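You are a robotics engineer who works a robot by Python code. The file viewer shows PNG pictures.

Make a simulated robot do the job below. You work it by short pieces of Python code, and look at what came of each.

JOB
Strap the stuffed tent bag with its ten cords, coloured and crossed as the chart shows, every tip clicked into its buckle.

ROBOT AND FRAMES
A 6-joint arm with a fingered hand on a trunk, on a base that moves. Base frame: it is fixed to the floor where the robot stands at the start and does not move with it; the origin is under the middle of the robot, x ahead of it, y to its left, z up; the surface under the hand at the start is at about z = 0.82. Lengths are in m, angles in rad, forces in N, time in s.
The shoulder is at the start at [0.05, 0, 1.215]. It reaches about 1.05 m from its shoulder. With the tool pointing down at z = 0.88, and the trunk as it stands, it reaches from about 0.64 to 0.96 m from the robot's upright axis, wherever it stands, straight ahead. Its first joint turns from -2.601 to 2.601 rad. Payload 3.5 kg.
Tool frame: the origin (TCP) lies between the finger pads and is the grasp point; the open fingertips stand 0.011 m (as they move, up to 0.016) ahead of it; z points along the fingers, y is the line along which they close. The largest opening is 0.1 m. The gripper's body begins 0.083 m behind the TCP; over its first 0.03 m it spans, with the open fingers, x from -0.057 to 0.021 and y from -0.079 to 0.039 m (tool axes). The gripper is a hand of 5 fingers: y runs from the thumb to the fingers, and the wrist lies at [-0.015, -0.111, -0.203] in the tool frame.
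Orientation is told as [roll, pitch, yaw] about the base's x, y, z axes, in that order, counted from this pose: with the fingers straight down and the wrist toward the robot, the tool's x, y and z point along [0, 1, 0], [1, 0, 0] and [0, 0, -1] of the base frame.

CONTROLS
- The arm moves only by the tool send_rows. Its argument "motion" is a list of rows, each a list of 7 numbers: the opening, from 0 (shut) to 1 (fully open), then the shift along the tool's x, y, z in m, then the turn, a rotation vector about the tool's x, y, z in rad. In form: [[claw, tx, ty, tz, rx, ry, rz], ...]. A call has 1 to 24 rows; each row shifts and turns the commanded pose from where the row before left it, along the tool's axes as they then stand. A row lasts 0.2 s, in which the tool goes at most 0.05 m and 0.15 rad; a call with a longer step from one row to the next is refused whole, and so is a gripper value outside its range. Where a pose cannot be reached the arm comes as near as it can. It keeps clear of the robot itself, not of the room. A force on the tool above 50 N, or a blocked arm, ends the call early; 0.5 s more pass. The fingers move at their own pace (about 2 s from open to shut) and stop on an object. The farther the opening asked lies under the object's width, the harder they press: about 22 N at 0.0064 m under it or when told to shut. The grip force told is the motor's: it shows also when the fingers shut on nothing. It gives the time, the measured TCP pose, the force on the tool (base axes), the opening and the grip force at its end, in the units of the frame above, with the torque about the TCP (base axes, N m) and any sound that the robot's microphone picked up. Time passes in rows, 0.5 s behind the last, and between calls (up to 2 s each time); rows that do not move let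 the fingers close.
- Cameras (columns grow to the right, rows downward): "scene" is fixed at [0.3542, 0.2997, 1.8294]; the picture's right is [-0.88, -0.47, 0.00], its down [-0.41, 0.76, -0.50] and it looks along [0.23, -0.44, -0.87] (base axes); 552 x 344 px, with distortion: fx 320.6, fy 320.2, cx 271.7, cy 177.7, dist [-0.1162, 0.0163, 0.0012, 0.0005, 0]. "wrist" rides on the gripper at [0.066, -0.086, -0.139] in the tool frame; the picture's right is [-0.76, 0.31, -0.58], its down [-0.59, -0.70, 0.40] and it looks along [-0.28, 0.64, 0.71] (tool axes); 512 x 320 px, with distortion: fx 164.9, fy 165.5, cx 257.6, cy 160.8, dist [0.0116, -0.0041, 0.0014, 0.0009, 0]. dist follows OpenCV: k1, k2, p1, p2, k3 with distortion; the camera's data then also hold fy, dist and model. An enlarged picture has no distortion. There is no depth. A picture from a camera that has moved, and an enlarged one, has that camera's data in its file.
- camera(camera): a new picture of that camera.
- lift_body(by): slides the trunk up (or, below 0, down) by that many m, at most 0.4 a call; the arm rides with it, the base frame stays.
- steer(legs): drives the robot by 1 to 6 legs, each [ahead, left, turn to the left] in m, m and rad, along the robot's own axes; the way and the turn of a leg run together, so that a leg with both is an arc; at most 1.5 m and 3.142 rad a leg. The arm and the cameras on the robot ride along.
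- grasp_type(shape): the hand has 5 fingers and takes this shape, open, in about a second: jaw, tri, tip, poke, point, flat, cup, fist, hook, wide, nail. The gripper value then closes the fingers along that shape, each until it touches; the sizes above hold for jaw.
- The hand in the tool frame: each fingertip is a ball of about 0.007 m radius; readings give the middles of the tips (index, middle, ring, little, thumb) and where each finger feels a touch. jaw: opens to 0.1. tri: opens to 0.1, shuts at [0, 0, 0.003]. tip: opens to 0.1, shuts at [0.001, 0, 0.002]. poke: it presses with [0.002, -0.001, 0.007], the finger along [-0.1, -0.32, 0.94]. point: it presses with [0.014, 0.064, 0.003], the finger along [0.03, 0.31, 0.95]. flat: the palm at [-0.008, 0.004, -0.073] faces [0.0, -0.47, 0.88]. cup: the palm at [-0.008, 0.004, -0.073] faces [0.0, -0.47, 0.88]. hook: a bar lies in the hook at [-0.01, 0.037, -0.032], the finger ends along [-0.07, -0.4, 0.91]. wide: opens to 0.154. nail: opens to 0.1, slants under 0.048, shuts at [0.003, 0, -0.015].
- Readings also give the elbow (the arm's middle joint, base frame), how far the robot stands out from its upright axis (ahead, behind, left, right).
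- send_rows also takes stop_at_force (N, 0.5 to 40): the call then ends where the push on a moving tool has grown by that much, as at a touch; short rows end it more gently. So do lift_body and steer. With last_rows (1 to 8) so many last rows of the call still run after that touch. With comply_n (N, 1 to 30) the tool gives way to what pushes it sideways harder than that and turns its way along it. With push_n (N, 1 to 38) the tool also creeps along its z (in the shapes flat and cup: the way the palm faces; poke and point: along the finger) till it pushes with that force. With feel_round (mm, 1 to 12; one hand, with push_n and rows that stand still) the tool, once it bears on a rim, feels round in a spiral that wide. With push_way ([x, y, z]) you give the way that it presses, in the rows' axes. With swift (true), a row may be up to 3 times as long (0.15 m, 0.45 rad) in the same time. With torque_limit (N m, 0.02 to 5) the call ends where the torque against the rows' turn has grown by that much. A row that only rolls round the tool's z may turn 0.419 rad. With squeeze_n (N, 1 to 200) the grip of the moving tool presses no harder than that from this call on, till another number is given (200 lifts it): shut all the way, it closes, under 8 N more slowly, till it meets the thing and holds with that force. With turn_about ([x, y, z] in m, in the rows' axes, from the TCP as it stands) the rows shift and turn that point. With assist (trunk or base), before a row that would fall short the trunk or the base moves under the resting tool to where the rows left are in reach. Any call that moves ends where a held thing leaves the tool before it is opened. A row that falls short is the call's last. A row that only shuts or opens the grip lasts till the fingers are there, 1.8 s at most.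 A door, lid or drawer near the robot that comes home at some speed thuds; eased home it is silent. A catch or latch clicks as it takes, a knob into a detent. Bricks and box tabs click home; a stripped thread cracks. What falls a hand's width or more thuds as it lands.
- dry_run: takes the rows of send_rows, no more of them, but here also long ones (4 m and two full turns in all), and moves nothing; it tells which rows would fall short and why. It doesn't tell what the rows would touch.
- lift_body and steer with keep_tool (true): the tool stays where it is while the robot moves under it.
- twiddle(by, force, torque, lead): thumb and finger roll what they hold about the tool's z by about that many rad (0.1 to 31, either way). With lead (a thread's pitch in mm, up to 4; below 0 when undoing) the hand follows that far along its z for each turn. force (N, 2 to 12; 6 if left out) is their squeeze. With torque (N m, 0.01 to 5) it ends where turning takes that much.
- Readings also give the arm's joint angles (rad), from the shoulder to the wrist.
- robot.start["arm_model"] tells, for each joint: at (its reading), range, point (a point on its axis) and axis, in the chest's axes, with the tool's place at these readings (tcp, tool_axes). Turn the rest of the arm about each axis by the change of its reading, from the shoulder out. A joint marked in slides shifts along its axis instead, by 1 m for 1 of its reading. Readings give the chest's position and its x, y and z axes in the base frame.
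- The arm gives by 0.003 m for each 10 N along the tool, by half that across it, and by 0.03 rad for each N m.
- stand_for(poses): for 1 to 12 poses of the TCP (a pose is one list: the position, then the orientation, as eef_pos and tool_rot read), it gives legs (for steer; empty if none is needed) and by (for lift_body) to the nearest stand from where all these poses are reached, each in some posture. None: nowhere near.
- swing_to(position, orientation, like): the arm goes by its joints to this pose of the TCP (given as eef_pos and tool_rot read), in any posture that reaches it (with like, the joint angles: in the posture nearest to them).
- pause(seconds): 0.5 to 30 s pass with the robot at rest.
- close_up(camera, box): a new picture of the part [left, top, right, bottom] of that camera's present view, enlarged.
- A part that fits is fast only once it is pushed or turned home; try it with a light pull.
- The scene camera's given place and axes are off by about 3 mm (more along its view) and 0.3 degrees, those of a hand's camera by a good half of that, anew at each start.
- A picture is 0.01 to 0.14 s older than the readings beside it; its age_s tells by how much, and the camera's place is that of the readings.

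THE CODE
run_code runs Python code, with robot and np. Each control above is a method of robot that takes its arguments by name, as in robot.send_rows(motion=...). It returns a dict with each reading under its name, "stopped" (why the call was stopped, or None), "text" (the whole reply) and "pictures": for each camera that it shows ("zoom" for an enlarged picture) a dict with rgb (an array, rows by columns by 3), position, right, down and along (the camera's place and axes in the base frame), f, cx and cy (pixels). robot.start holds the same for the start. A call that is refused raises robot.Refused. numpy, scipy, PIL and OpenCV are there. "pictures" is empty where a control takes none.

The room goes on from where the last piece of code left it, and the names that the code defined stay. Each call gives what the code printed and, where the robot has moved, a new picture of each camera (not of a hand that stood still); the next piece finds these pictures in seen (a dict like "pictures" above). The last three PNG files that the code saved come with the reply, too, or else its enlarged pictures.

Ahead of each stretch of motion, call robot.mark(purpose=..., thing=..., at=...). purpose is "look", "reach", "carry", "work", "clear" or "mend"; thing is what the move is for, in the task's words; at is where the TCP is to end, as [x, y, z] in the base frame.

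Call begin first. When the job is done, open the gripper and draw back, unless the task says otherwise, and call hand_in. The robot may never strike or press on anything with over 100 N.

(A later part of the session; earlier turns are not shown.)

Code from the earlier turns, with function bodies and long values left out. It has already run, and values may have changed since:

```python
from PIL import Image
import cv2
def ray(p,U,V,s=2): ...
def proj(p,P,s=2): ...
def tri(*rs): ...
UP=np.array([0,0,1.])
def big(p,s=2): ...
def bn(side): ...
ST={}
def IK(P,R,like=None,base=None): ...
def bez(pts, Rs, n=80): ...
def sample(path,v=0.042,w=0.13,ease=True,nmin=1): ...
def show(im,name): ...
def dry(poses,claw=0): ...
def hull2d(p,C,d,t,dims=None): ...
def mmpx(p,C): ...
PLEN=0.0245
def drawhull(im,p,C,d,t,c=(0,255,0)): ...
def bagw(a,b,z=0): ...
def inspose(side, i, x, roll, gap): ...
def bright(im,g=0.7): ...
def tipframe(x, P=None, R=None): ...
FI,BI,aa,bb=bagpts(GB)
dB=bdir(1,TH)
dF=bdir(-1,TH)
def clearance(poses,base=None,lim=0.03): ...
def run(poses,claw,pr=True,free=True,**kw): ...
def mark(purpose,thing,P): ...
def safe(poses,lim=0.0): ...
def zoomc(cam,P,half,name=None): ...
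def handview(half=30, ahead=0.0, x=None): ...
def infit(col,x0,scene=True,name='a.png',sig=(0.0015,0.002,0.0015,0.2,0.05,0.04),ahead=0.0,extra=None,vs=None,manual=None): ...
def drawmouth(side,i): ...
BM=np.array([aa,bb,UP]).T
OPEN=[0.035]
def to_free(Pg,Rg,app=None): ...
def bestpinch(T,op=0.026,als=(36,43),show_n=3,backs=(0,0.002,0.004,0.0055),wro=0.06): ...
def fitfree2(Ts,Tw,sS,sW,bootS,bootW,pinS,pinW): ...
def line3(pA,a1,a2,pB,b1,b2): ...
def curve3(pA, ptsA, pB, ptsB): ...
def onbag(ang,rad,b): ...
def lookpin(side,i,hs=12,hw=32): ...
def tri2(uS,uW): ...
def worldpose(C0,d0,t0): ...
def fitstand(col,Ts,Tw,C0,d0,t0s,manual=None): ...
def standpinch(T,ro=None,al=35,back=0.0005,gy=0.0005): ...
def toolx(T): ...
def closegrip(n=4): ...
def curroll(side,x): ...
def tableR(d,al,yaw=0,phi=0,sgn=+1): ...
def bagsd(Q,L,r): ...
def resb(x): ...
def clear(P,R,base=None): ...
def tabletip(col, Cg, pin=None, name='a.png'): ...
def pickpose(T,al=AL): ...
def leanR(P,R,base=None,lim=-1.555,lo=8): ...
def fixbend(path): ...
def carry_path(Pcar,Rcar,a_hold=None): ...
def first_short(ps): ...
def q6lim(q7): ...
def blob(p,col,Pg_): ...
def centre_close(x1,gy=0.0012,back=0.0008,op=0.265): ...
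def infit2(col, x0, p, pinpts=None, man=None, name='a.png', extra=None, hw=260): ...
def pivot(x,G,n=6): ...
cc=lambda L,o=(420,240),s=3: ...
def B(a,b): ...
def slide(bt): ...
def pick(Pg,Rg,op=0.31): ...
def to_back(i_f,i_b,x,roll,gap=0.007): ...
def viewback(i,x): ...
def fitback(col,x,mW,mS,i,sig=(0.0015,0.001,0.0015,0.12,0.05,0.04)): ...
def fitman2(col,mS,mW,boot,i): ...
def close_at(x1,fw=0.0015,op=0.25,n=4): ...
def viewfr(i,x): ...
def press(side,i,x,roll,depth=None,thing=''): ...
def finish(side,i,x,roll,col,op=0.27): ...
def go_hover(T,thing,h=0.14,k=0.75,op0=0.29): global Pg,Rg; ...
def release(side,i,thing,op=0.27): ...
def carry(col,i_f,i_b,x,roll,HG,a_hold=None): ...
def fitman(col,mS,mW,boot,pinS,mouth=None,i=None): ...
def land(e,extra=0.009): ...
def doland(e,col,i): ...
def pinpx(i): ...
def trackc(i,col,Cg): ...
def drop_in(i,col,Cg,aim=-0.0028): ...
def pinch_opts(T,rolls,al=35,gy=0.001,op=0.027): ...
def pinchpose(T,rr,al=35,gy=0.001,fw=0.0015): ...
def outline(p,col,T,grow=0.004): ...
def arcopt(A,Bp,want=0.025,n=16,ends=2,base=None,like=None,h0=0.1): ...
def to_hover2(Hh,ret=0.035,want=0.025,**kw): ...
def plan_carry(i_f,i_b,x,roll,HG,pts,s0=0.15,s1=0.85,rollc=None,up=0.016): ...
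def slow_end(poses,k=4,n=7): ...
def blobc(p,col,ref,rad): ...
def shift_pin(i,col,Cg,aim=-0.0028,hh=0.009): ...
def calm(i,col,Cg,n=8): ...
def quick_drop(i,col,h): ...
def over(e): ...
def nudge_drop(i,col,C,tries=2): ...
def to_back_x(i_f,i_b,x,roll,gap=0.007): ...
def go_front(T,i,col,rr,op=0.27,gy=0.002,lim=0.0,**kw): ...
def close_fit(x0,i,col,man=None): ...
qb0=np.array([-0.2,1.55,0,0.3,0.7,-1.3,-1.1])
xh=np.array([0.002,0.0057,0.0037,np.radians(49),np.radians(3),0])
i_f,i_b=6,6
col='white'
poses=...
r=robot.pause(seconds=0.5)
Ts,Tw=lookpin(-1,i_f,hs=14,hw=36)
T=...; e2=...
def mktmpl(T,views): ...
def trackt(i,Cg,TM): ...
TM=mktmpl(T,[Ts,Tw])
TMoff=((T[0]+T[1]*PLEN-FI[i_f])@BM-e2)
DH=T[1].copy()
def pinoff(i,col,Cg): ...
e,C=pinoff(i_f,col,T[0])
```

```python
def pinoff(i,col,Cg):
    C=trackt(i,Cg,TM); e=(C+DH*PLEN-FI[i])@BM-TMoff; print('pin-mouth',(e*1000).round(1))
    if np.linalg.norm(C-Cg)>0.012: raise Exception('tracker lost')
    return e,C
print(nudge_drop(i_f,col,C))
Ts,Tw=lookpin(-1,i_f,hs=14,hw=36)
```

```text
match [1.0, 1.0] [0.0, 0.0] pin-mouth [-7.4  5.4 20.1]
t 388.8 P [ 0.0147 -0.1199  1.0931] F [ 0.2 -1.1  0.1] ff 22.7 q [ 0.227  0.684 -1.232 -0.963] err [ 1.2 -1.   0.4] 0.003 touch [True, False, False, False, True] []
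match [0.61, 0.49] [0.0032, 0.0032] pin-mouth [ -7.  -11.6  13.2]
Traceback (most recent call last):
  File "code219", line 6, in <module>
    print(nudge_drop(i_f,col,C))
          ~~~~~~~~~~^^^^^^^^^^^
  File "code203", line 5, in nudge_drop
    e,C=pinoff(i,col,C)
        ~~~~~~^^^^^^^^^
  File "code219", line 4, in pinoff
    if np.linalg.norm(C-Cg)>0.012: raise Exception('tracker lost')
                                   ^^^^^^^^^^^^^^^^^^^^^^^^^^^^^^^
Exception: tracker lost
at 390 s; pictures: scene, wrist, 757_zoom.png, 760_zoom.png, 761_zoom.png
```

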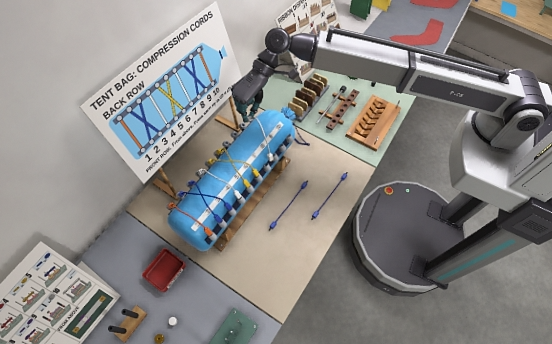

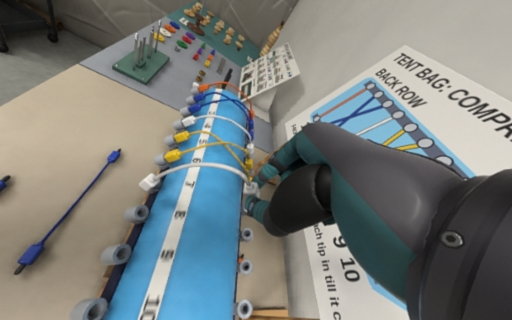

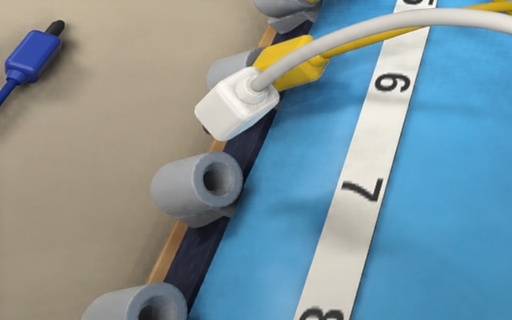

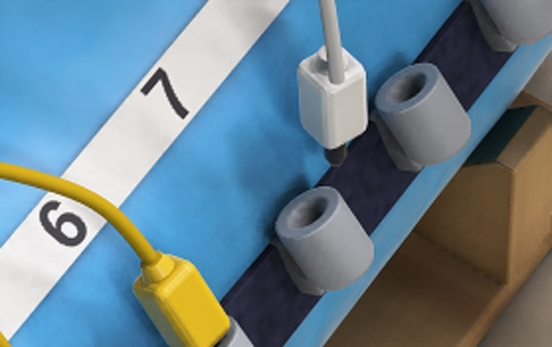

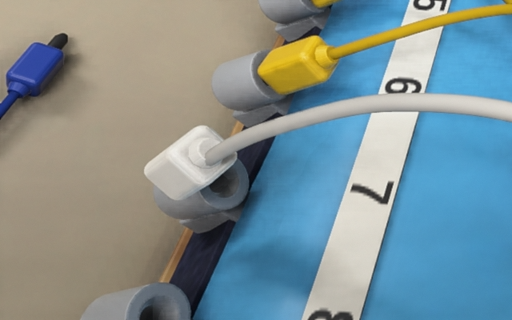

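```python
ims=[]
for k in range(8):
    r=robot.pause(seconds=0.5); print(r['time_s'],r['fingertips'][0],r['fingertips'][4],r['touch'][0],r['touch'][4])
    p=zoomc('scene',FI[i_f]-dF*0.02,16); ims.append(np.asarray(p['rgb']).astype(np.uint8)[20:300,130:430])
show(np.vstack([np.hstack(ims[:4]),np.hstack(ims[4:])]),'a.png')
```

```text
392.9 [0.0023, 0.0141, 0.0031] [0.0028, -0.0083, 0.003] [0.0018, 0.0101, 0.0035] [0.0032, -0.0039, 0.0021]
393.5 [0.0023, 0.0141, 0.0031] [0.0019, -0.0091, 0.0027] [0.002, 0.0102, 0.0028] [0.0021, -0.0038, 0.0024]
394.1 [0.0023, 0.0141, 0.0031] [0.0021, -0.0075, 0.0018] [0.0016, 0.01, 0.0032] [0.0023, -0.0034, 0.0022]
394.6 [0.0023, 0.0141, 0.0031] [0.0021, -0.0075, 0.0018] [0.0026, 0.0101, 0.003] [0.0023, -0.0044, 0.0013]
395.1 [0.0023, 0.0141, 0.0031] [0.0021, -0.0075, 0.0018] [0.0019, 0.0105, 0.0036] [0.0019, -0.0042, 0.0024]
395.6 [0.0023, 0.0141, 0.0031] [0.0021, -0.0075, 0.0018] [0.0016, 0.0094, 0.0027] [0.0018, -0.0046, 0.002]
396.2 [0.0023, 0.0141, 0.0031] [0.0021, -0.0075, 0.0018] [0.0022, 0.0099, 0.0029] [0.0019, -0.0039, 0.0023]
396.7 [0.0023, 0.0141, 0.0031] [0.0021, -0.0075, 0.0018] [0.0018, 0.0101, 0.0029] [0.0019, -0.004, 0.0022]
at 397 s; pictures: scene, wrist, a.png
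```

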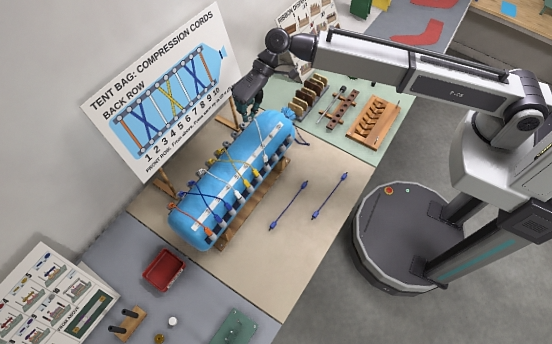

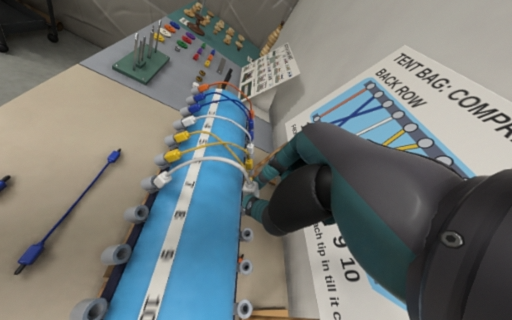

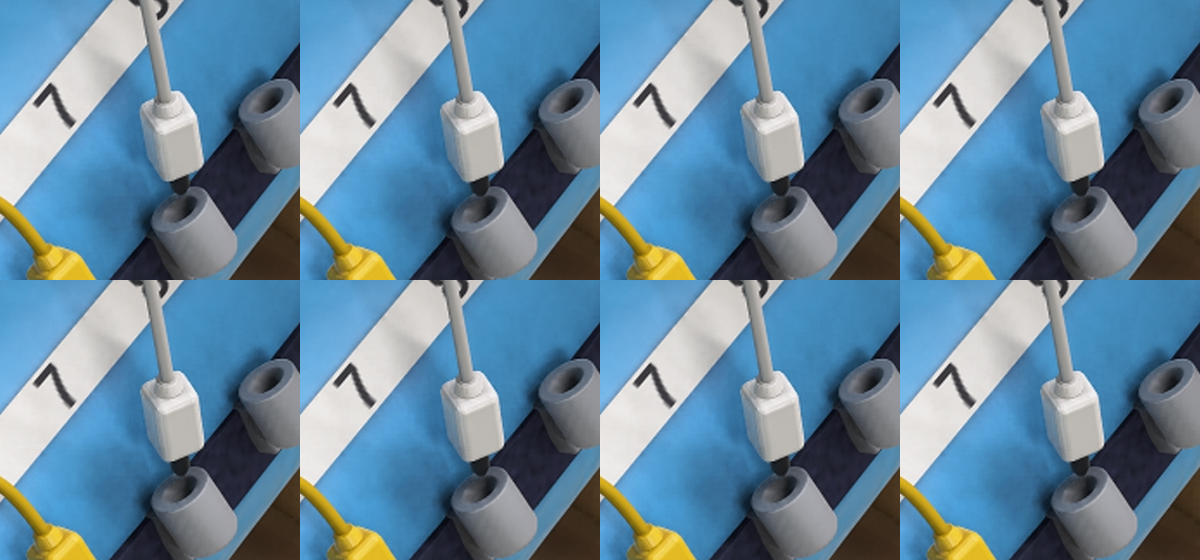

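```python
C=trackt(i_f,FI[i_f]+UP*0.028+aa*0.003-bb*0.006,TM); e,C=pinoff(i_f,col,C)
Ts,Tw=lookpin(-1,i_f,hs=14,hw=36)
```

```text
match [0.94, 0.8] [0.0003, 0.0003] match [0.94, 0.81] [0.0003, 0.0003] pin-mouth [ 1.9 -5.1  0.8]
at 397 s; pictures: a.png
```

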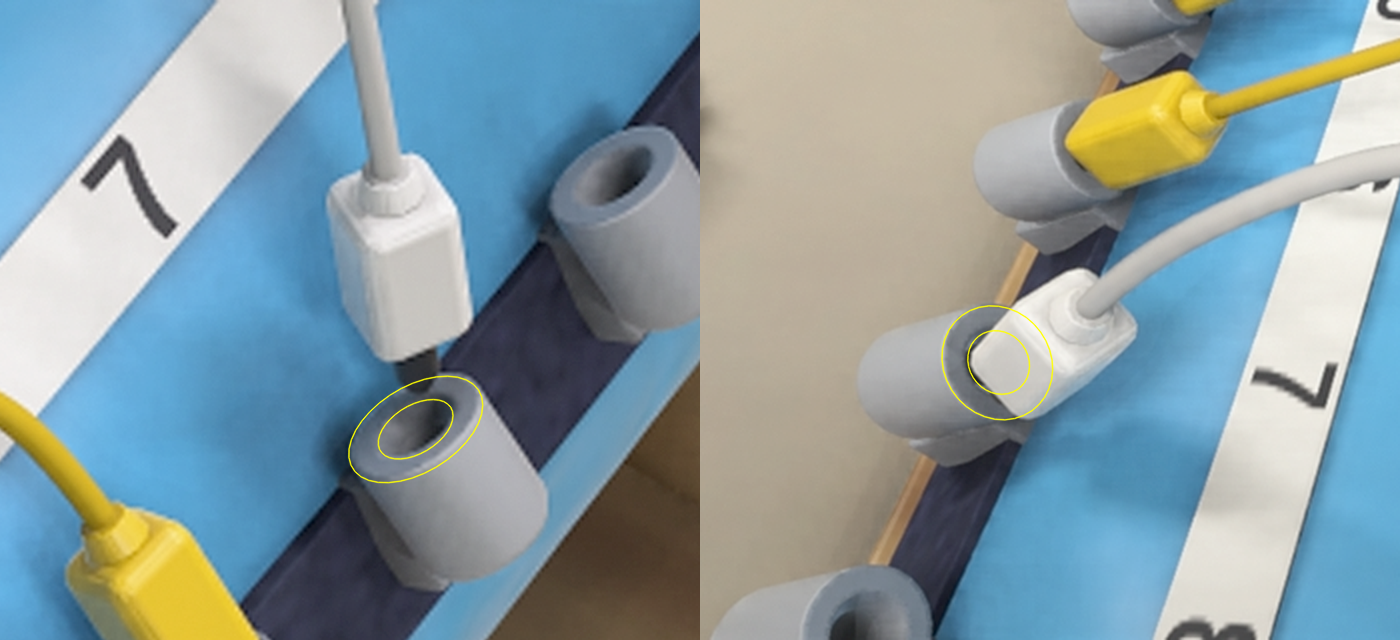

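```python
try: print(nudge_drop(i_f,col,C,tries=2))
except Exception as ex: print(ex)
Ts,Tw=lookpin(-1,i_f,hs=14,hw=36)
```

```text
match [0.94, 0.81] [0.0003, 0.0003] pin-mouth [ 1.9 -5.   0.9]
t 397.6 P [ 0.0108 -0.1142  1.0968] F [ 0.1 -0.7  0.4] ff 21.9 q [ 0.225  0.679 -1.23  -0.951] err [ 0.9 -0.2 -0.2] 0.003 touch [True, False, False, False, True] []
match [0.92, 0.84] [0.001, 0.001] pin-mouth [-1.1 -3.3  2.8]
t 399.3 P [ 0.0087 -0.1116  1.0988] F [-0.2 -0.4  0.2] ff 21.5 q [ 0.225  0.677 -1.23  -0.946] err [-0.6 -0.7 -0.7] 0.003 touch [True, False, False, False, True] []
match [0.92, 0.84] [0.0002, 0.0002] pin-mouth [-1.4 -1.   5.3]
t 401.0 P [ 0.0107 -0.1116  1.0844] F [-0.8  0.3 -0.6] ff 22.2 q [ 0.227  0.682 -1.215 -0.96 ] err [ 0.5 -0.8 -0.8] 0.003 touch [True, False, False, False, True] []
True
at 402 s; pictures: scene, wrist, a.png
```

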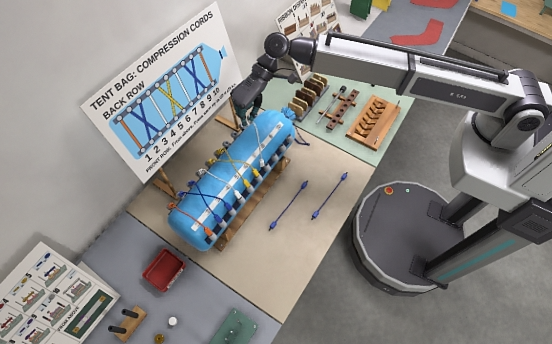

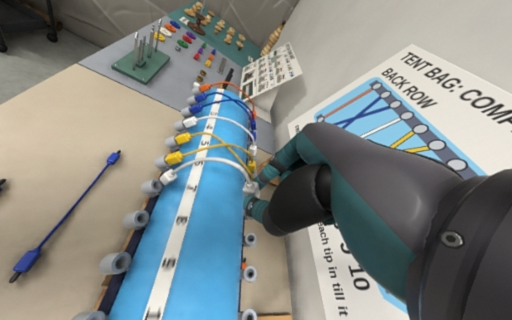

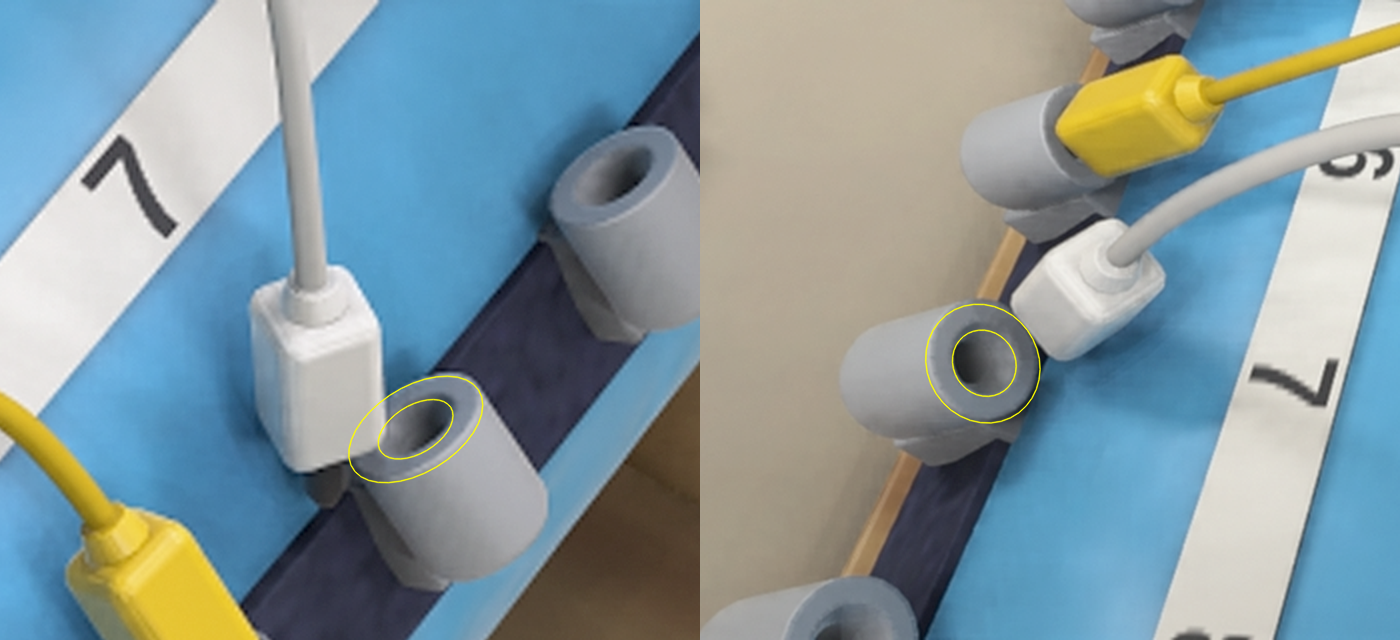

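```python
print(ST['r']['fingertips'][0],ST['r']['fingertips'][4],ST['r']['touch'][0],ST['r']['touch'][4])
C=FI[i_f]+UP*0.017+aa*0.01+bb*0.008
for k in range(5):
    r=robot.pause(seconds=0.5); C=trackt(i_f,C,TM); print(r['time_s'],((C+DH*PLEN-FI[i_f])@BM*1000).round(1),((C+DH*PLEN-ST['P'])@BM*1000).round(1),r['fingertips'][0],r['fingertips'][4])
p=handview(30); im=bright(big(p),0.8); im2=im.copy(); x_=xh.copy(); x_[1]=0.0035; drawhull(im2,p,*tipframe(x_)); show(np.hstack([im[100:600,250:750],im2[100:600,250:750]]),'a.png')
```

```text
[0.001, 0.0137, 0.0028] [0.001, -0.0088, 0.0021] [0.001, 0.0098, 0.0033] [0.0009, -0.0042, 0.0017]
match [0.84, 0.78] [0.0002, 0.0002] 404.4 [ 5.  10.4 -7.6] [ -83.7   52.5 -120.4] [0.001, 0.0137, 0.0028] [0.001, -0.0088, 0.0021]
match [0.84, 0.78] [0.0001, 0.0001] 407.0 [ 4.9 10.  -8.1] [ -83.8   52.1 -120.9] [0.001, 0.0137, 0.0028] [0.001, -0.0088, 0.0021]
match [0.81, 0.78] [0.0, 0.0] 410.0 [ 6.4  5.9 -9.8] [ -82.3   48.  -122.6] [0.001, 0.0137, 0.0028] [0.0012, -0.0091, 0.0029]
match [0.81, 0.77] [0.0001, 0.0001] 410.7 [ 6.5  5.8 -9.8] [ -82.2   48.  -122.6] [0.001, 0.0137, 0.0028] [0.0012, -0.0091, 0.0029]
match [0.81, 0.77] [0.0, 0.0] 411.2 [ 6.5  5.8 -9.8] [ -82.2   48.  -122.6] [0.001, 0.0137, 0.0028] [0.0012, -0.0091, 0.0029]
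at 411 s; pictures: scene, wrist, a.png
```

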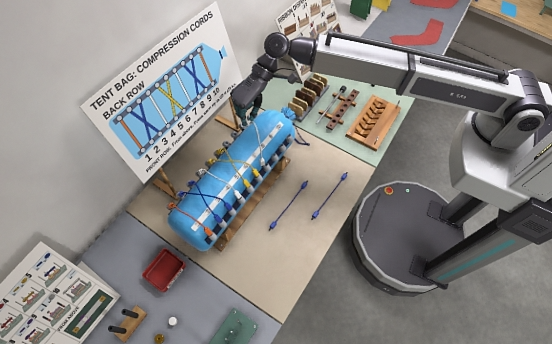

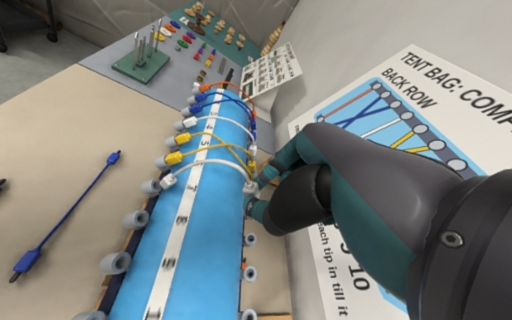

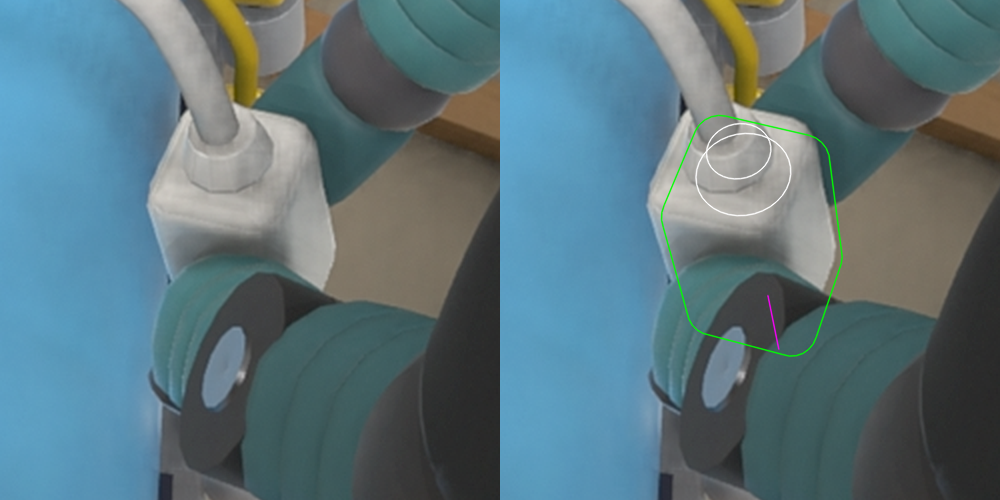

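```python
man=[(u+250,v+100) for u,v in[(149,203),(165,160),(182,122),(195,108),(240,104),(280,113),(305,125),(316,150),(326,200),(334,240),(334,265),(328,288),(155,235),(167,272)]]
ps=zoomc('scene',tipframe(x_)[0],11)
xh2=infit('white',x_,vs=[p],manual=[man],sig=(0.0015,0.0006,0.0015,0.15,0.04,0.03),name='b.png')
im=bright(big(ps),0.8); drawhull(im,ps,*tipframe(xh2)); show(im,'a.png')
for rd in(18,22,26): G=inspose(1,i_b,xh2,np.radians(rd),-0.0195); print(rd,IK(*G,like=qb0).round(3)); OPEN[0]=0.02; clearance([inspose(1,i_b,xh2,np.radians(rd),-0.013)],lim=0.02)
```

```text
fit rms 0.58 pts [(14, 0)] off [0. 0.]
in hand [3.4 3.6 3.4] [46.1  1.8 -0.2] pin [-13.6   4.3  21.1]
18 [-0.291  1.496  0.     0.33   0.793 -1.238 -0.984]
clear {'bag': (6, 'ttip', 0), 'buckle': (3, 'itip', 0), 'blocks': (19, 'itip', 0)}
22 [-0.287  1.488  0.     0.319  0.822 -1.185 -0.961]
clear {'bag': (4, 'ttip', 0), 'buckle': (3, 'itip', 0), 'blocks': (20, 'itip', 0)}
26 [-0.283  1.48   0.     0.308  0.85  -1.13  -0.939]
clear {'bag': (3, 'ttip', 0), 'buckle': (3, 'itip', 0)}
at 411 s; pictures: b.png, a.png
```

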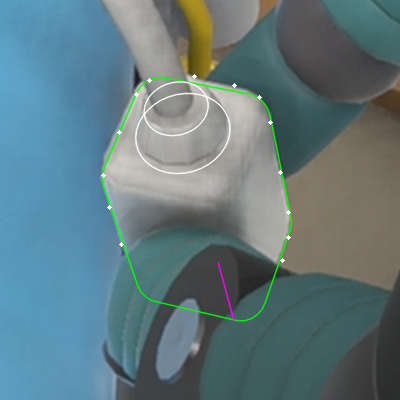

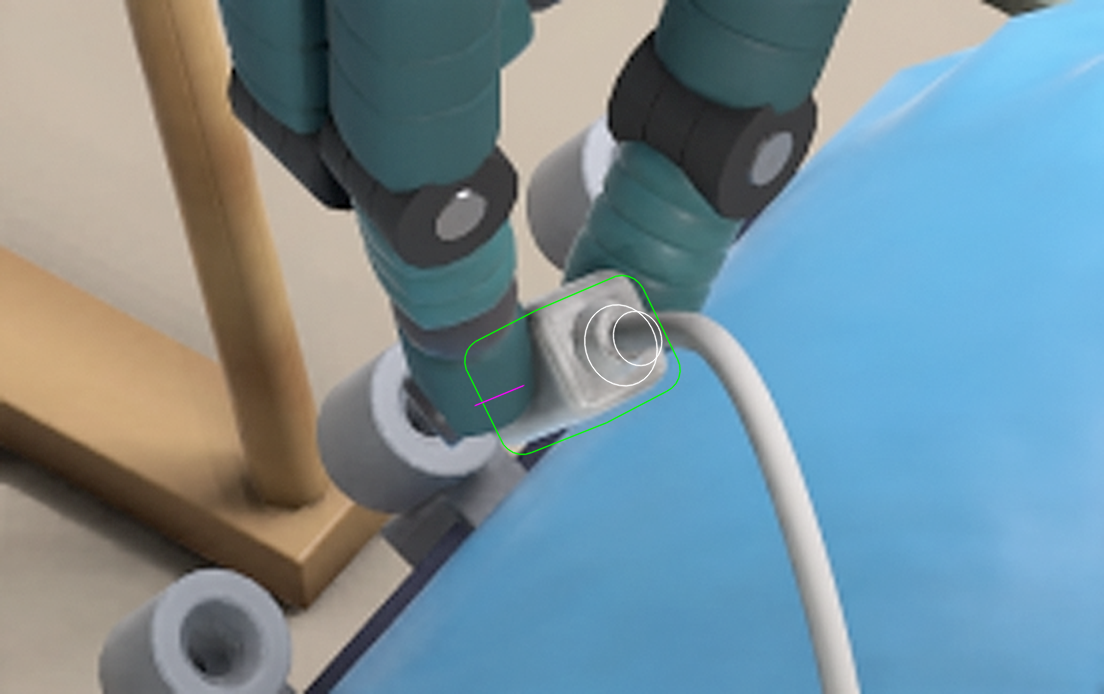

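```python
xh=xh2.copy()
P0,Rc=ST['cmd']; tg=FI[i_f]+BM@np.array([-0.0017+0.086,-0.044,0.006+0.122]); dv=(tg-P0)@BM; print(dv)
poses=[(P0+BM@np.array([dv[0]*s,dv[1]*s,dv[2]*z]),Rc) for s,z in((0,0.08),(0,0.27),(0.05,0.5),(0.25,0.72),(0.55,0.88),(0.8,0.97),(0.95,1),(1,1))]
def calm(i,C,n=12,need=3):
    good=0; last=None
    for k in range(n):
        r=robot.pause(seconds=0.5); ST['r']=r; C=trackt(i,C,TM); e=(C+DH*PLEN-FI[i])@BM-TMoff; print(r['time_s'],(e*1000).round(1),r['fingertips'][0],r['fingertips'][4])
        good=good+1 if last is not None and np.linalg.norm(C-last)<0.0006 else 0; last=C
        if good>=need: return True,C
    return False,C
if safe(poses,0):
    mark('mend','free white pin back above front buckle 7',poses[-1][0]); r=run(poses,0,free=False)
    okc,C=calm(i_f,FI[i_f]+UP*0.03+aa*0.003-bb*0.002)
    Ts,Tw=lookpin(-1,i_f,hs=14,hw=36)
```

```text
[-0.0044 -0.0019  0.0152]
n 8 bad [] min [ 1.648  0.219  0.678 -1.232 -0.96 ] max [ 1.668  0.223  0.683 -1.216 -0.947] maxstep 0.0
clear {}
t 412.9 P [ 0.0068 -0.1118  1.1006] F [ 0.8 -0.3 -0.6] ff 22.0 q [ 0.223  0.675 -1.232 -0.944] err [0.9 1.1 0.5] 0.002 touch [True, False, False, False, True] []
match [0.9, 0.82] [0.0008, 0.0008] 413.6 [-3.4 -2.1  6.2] [0.001, 0.0137, 0.0028] [0.0012, -0.0091, 0.0029]
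match [0.9, 0.81] [0.0007, 0.0007] 414.2 [-3.4 -2.   6.1] [0.001, 0.0137, 0.0028] [0.0012, -0.0091, 0.0029]
match [0.9, 0.81] [0.0007, 0.0007] 414.7 [-3.4 -2.1  6. ] [0.001, 0.0137, 0.0028] [0.0012, -0.0091, 0.0029]
match [0.9, 0.81] [0.0008, 0.0008] 415.2 [-3.4 -2.1  6. ] [0.001, 0.0137, 0.0028] [0.0012, -0.0091, 0.0029]
at 415 s; pictures: scene, wrist, a.png
```

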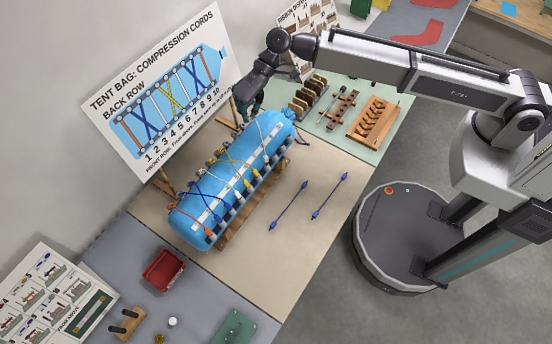

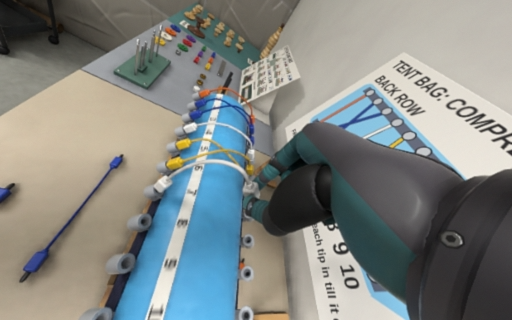

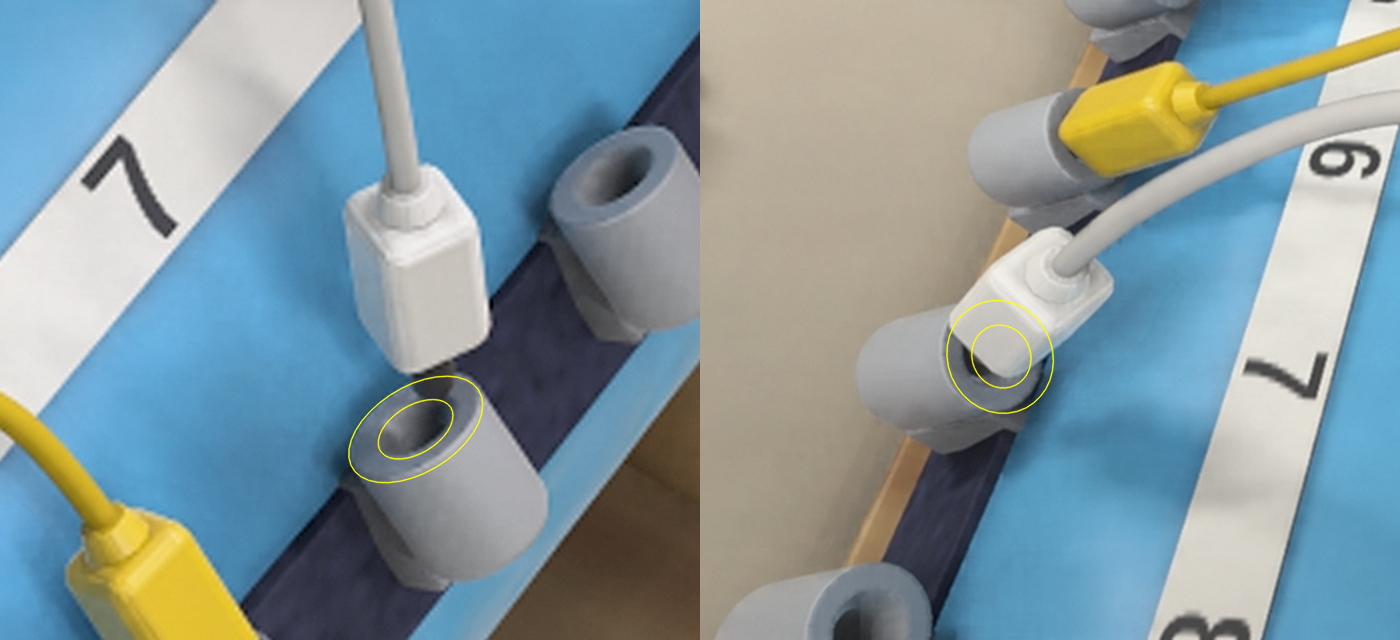

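```python
def drop2(i,col,e,aim=-0.0025):
    P0,Rc=ST['cmd']; L=P0+BM@np.array([aim-e[0],-e[1],0]); h=e[2]
    ps=[(P0+(L-P0)*0.75-UP*(h*0.35),Rc),(L-UP*(h+0.001),Rc),(L-UP*(h+0.005),Rc),(L-UP*(h+0.008),Rc),(L-UP*(h+0.009)+aa*0.001,Rc)]
    mark('carry','free %s pin into the funnel of front buckle %d'%(col,i+1),ps[-1][0]); return run(ps,0)
e,C=pinoff(i_f,col,C)
if abs(e[1])<0.0035 and -0.005<e[0]<0: drop2(i_f,col,e,aim=-0.003)
Ts,Tw=lookpin(-1,i_f,hs=14,hw=36)
```

```text
match [0.9, 0.81] [0.0008, 0.0008] pin-mouth [-3.4 -2.1  6. ]
t 416.6 P [ 0.0093 -0.111   1.0854] F [-0.6  0.7 -0.4] ff 22.1 q [ 0.223  0.681 -1.215 -0.958] err [ 1.9 -0.3  0.3] 0.002 touch [True, False, False, False, True] []
at 417 s; pictures: scene, wrist, a.png
```

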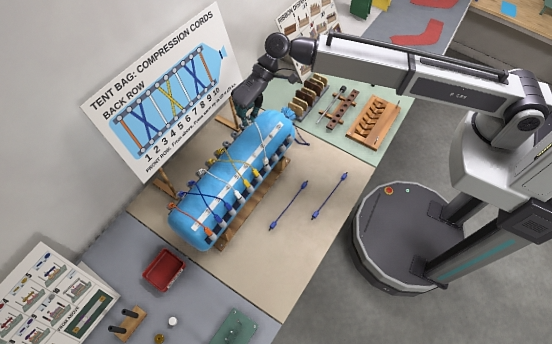

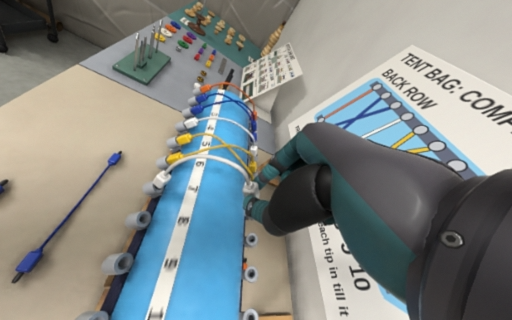

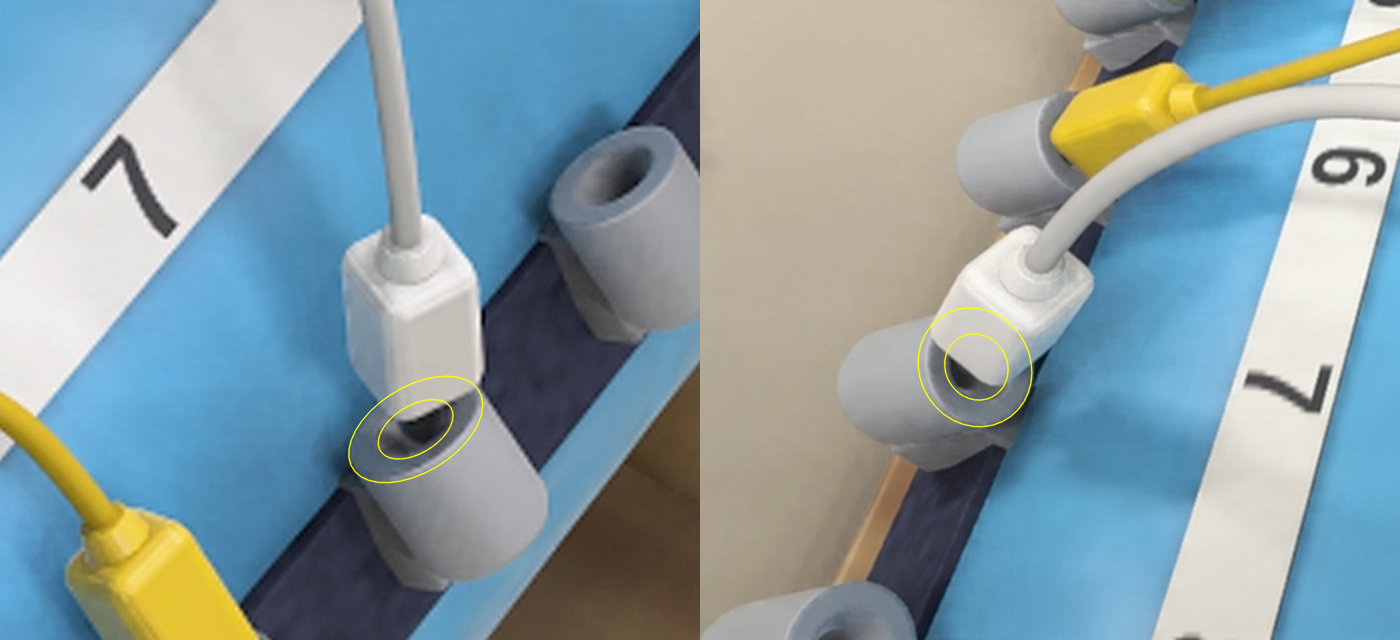

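```python
T,e2=fitman('white',[(342,262),(347,248),(382,232),(420,213),(436,220),(472,262),(479,295),(483,335),(484,375),(475,390),(445,405),(408,421),(392,414),(353,372),(345,315)],
 [(931,328),(940,305),(968,268),(1000,243),(1025,226),(1042,230),(1086,268),(1094,288),(1070,320),(1040,352),(1008,384),(990,385),(958,360)],((402,243),(1043,258)),(422,432),mouth=((415,429),(978,368)),i=i_f)
print(e2@BM.T@np.array([dF,bn(-1),bb]).T*1000)
```

```text
res mm 0.13 C [-0.0769 -0.0705  0.9953] d [-0.0995  0.0898 -0.991 ] t [-0.9142  0.3849  0.1267] off [-0.4 -0.1 -0.3  0. ]
mouth [ 0.2 -0.1 -0.3] pin-mouth [-1.3  0.8 -0.7] pin px [419.0818 441.0743] hang [-0.088  0.043 -0.114]
[1.2798 0.745  0.8184]
at 417 s; pictures: a.png
```

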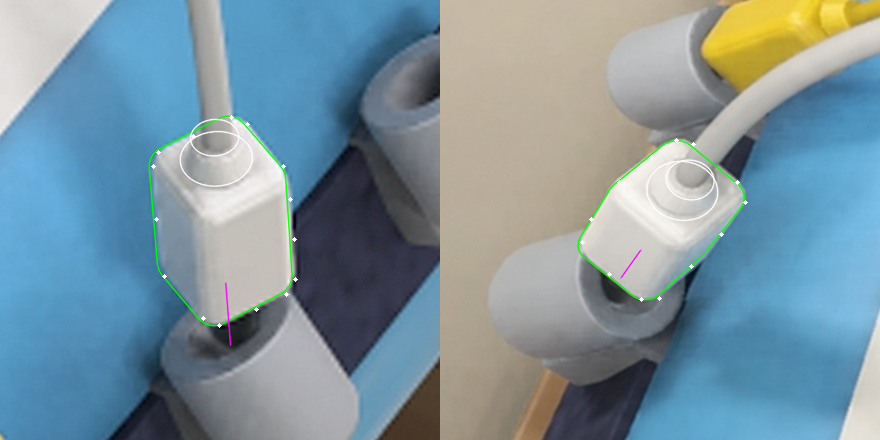

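```python
roll=np.radians(22); OPEN[0]=0.016; poses=to_back(i_f,i_b,xh,roll); print(dry(poses+[inspose(1,i_b,xh,roll,g) for g in(0,-0.007,-0.014,-0.0195)]))
if safe(poses,0):
    mark('carry','white tip to back buckle 7',poses[-1][0]); r=run(poses,0)
    Ts,Tw=lookpin(-1,i_f,hs=14,hw=40); Image.open('a.png').save('b.png'); viewback(i_b,xh)
```

```text
chord [np.float64(0.116), np.float64(0.116), np.float64(0.115), np.float64(0.114), np.float64(0.114), np.float64(0.116), np.float64(0.117)]
every row is in reach
n 7 bad [] min [ 1.516  0.23   0.691 -1.215 -0.957] max [ 1.638  0.305  0.813 -1.199 -0.929] maxstep 0.03
clear {'bag': (11, 'ttip', 6), 'buckle': (22, 'itip', 6), 'blocks': (23, 'itip', 6), 'cords': (29, 'itip', 6)}
t 418.5 P [ 0.0647 -0.0724  1.0018] F [0.4 1.  0. ] ff 21.9 q [ 0.309  0.819 -1.203 -0.935] err [-0.2  1.8  0.7] 0.006 touch [True, False, False, False, True] []
296 128; 373 160; [-7.3 -0.   0.7] [0.0026, 0.0097, 0.0021] [0.0023, -0.0046, 0.0031]
at 419 s; pictures: scene, wrist, b.png, a.png
```

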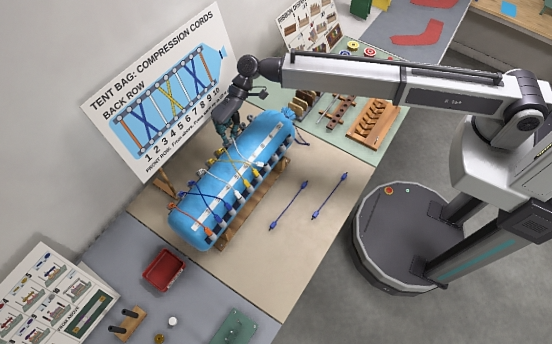

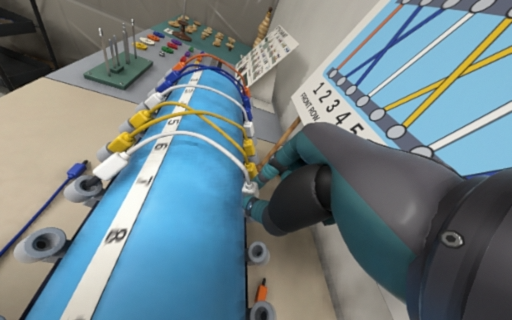

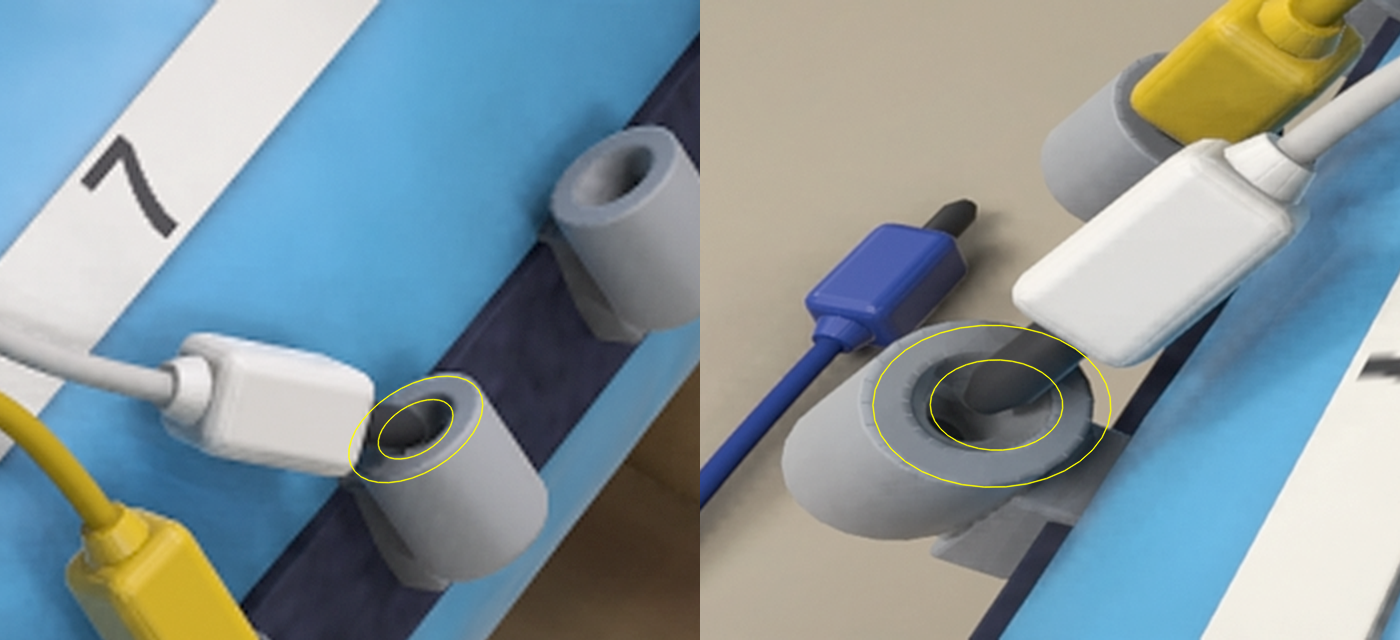

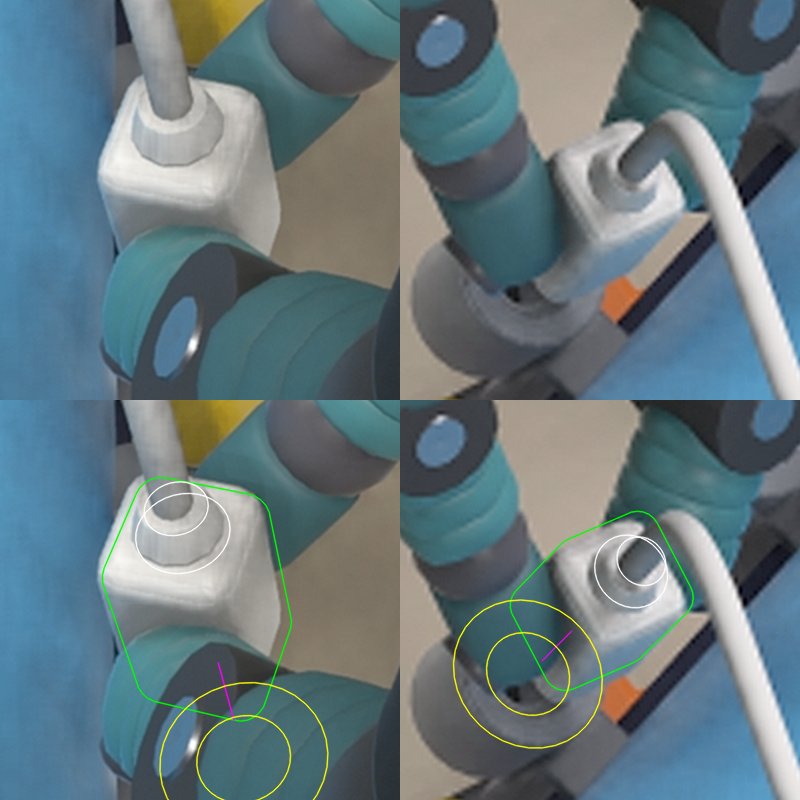

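```python
mS=[(162,415),(170,385),(183,342),(200,333),(250,340),(310,350),(360,372),(374,385),(368,420),(352,470),(340,478),(280,470),(215,458),(175,438)]
mW=[(1012,295),(1025,272),(1080,226),(1140,180),(1190,142),(1215,138),(1300,205),(1303,230),(1260,268),(1200,315),(1140,358),(1115,366),(1060,335)]
Pb,_=tri2((172,385),(1295,150)); Pe,_=tri2((425,428),(975,405)); print(((Pe-FI[i_f])@np.array([dF,bn(-1),bb]).T*1000).round(1),np.linalg.norm(Pe-Pb))
T=fitman2('white',mS,mW,((172,385),(1295,150)),i_f); print(T[1]@np.array([dF,bn(-1),bb]).T)
pinch_opts(T,(-30,-15,0,15),op=0.024)
```

```text
[ 0.2  1.4 -0.7] 0.03991922118402749
res mm 0.17 C [-0.0665 -0.0547  0.986 ] d [-0.5411 -0.6164 -0.5721] t [-0.8264  0.2633  0.4978] off [ 0.4  0.   0.3 -0.1]
pin [ 0.8  1.3 -0.9] tilt 40.0
[ 0.766   0.1825 -0.6164]
block roll 15.0
-30 [-0.48  1.55  0.    0.29  0.53 -1.66 -1.75] True clear {'bag': (0, 'ttip', 0), 'buckle': (7, 'itip', 0), 'blocks': (4, 'itip', 0), 'cords': (8, 'ring', 0)}
-15 [-0.53  1.57  0.    0.27  0.33 -1.54 -1.58] True clear {'bag': (5, 'ttip', 0), 'buckle': (5, 'itip', 0), 'blocks': (3, 'itip', 0), 'cords': (5, 'ring', 0)}
0 [-0.6   1.58  0.    0.26  0.1  -1.46 -1.38] True clear {'bag': (6, 'itip', 0), 'buckle': (4, 'itip', 0), 'blocks': (1, 'imid', 0), 'cords': (3, 'ring', 0)}
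15 [-0.67  1.57  0.    0.26 -0.14 -1.43 -1.16] True clear {'bag': (2, 'itip', 0), 'buckle': (1, 'imid', 0), 'blocks': (-6, 'imid', 0), 'cords': (0, 'mid', 0)}
at 419 s; pictures: a.png
```

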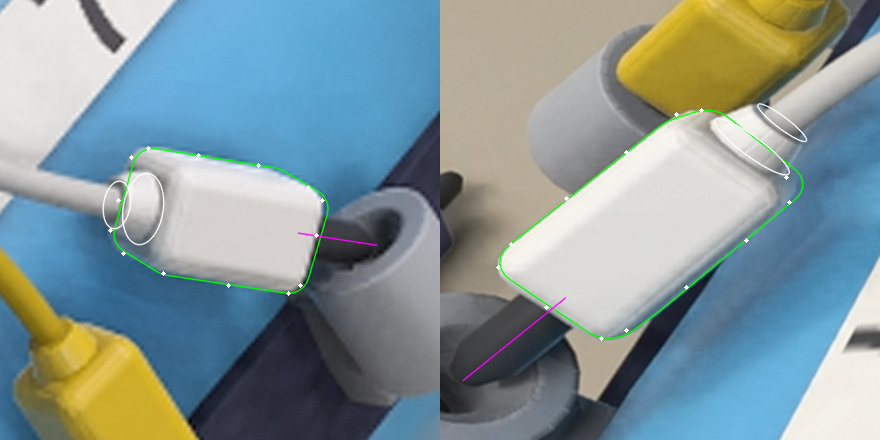

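```python
P0,Rc=ST['cmd']; tg=bagw(0.047,-0.106,1.037)
path=bez([P0,P0-dB*0.02,bagw(0.05,-0.09,1.035),tg],[(0,Rc)]); poses=sample(path,v=0.012,w=0.1); b0=FI[i_f]-dF*(0.0245-0.002+0.016)
print('chord',[float(round(np.linalg.norm(tipframe(xh,P,R)[0]-tipframe(xh,P,R)[1]*0.016-b0),3)) for P,R in poses])
if safe(poses,0):
    mark('mend','white cord: stand its front tip up in front buckle 7',tg); r=run(poses,0)
    Ts,Tw=lookpin(-1,i_f,hs=14,hw=40)
```

```text
chord [0.111, 0.108, 0.107, 0.108, 0.109, 0.11]
n 6 bad [] min [ 1.522  0.276  0.807 -1.254 -0.929] max [ 1.561  0.302  0.812 -1.205 -0.916] maxstep 0.01
clear {'bag': (12, 'ttip', 0), 'buckle': (29, 'itip', 0), 'blocks': (22, 'itip', 0), 'cords': (25, 'itip', 0)}
t 420.1 P [ 0.0469 -0.1077  1.0365] F [ 0.2 -0.2  0.6] ff 22.1 q [ 0.278  0.813 -1.255 -0.925] err [-0.2 -1.7 -0.5] 0.004 touch [True, False, False, False, True] []
at 420 s; pictures: scene, wrist, a.png
```

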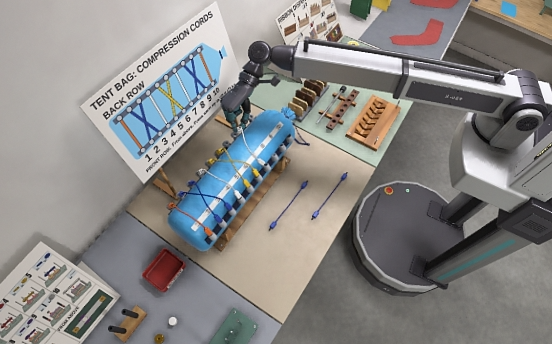

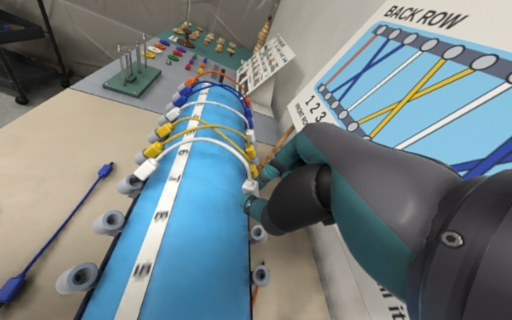

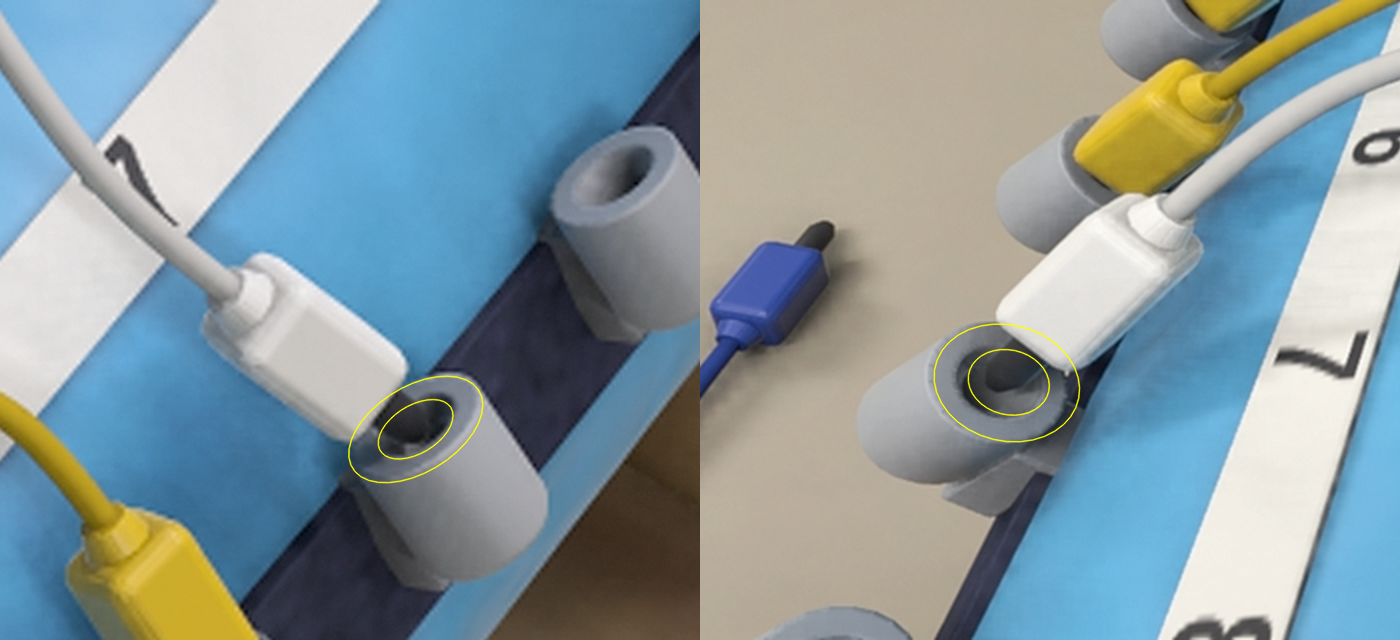

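```python
P0,Rc=ST['cmd']; tg=bagw(0.028,-0.128,1.058)
path=bez([P0,bagw(0.043,-0.125,1.045),tg],[(0,Rc)]); poses=sample(path,v=0.012,w=0.1)
print('chord',[float(round(np.linalg.norm(tipframe(xh,P,R)[0]-tipframe(xh,P,R)[1]*0.016-b0),3)) for P,R in poses])
if safe(poses,0):
    mark('mend','white cord: stand its front tip up in front buckle 7',tg); r=run(poses,0)
    Ts,Tw=lookpin(-1,i_f,hs=14,hw=40)
```

```text
chord [0.111, 0.113, 0.114, 0.114, 0.114]
n 5 bad [] min [ 1.563  0.25   0.808 -1.288 -0.927] max [ 1.589  0.273  0.811 -1.26  -0.916] maxstep 0.01
clear {}
t 421.5 P [ 0.0291 -0.1276  1.058 ] F [ 0.  -0.4 -0.1] ff 22.4 q [ 0.253  0.81  -1.29  -0.916] err [1.1 0.3 0. ] 0.002 touch [True, False, False, False, True] []
at 422 s; pictures: scene, wrist, a.png
```

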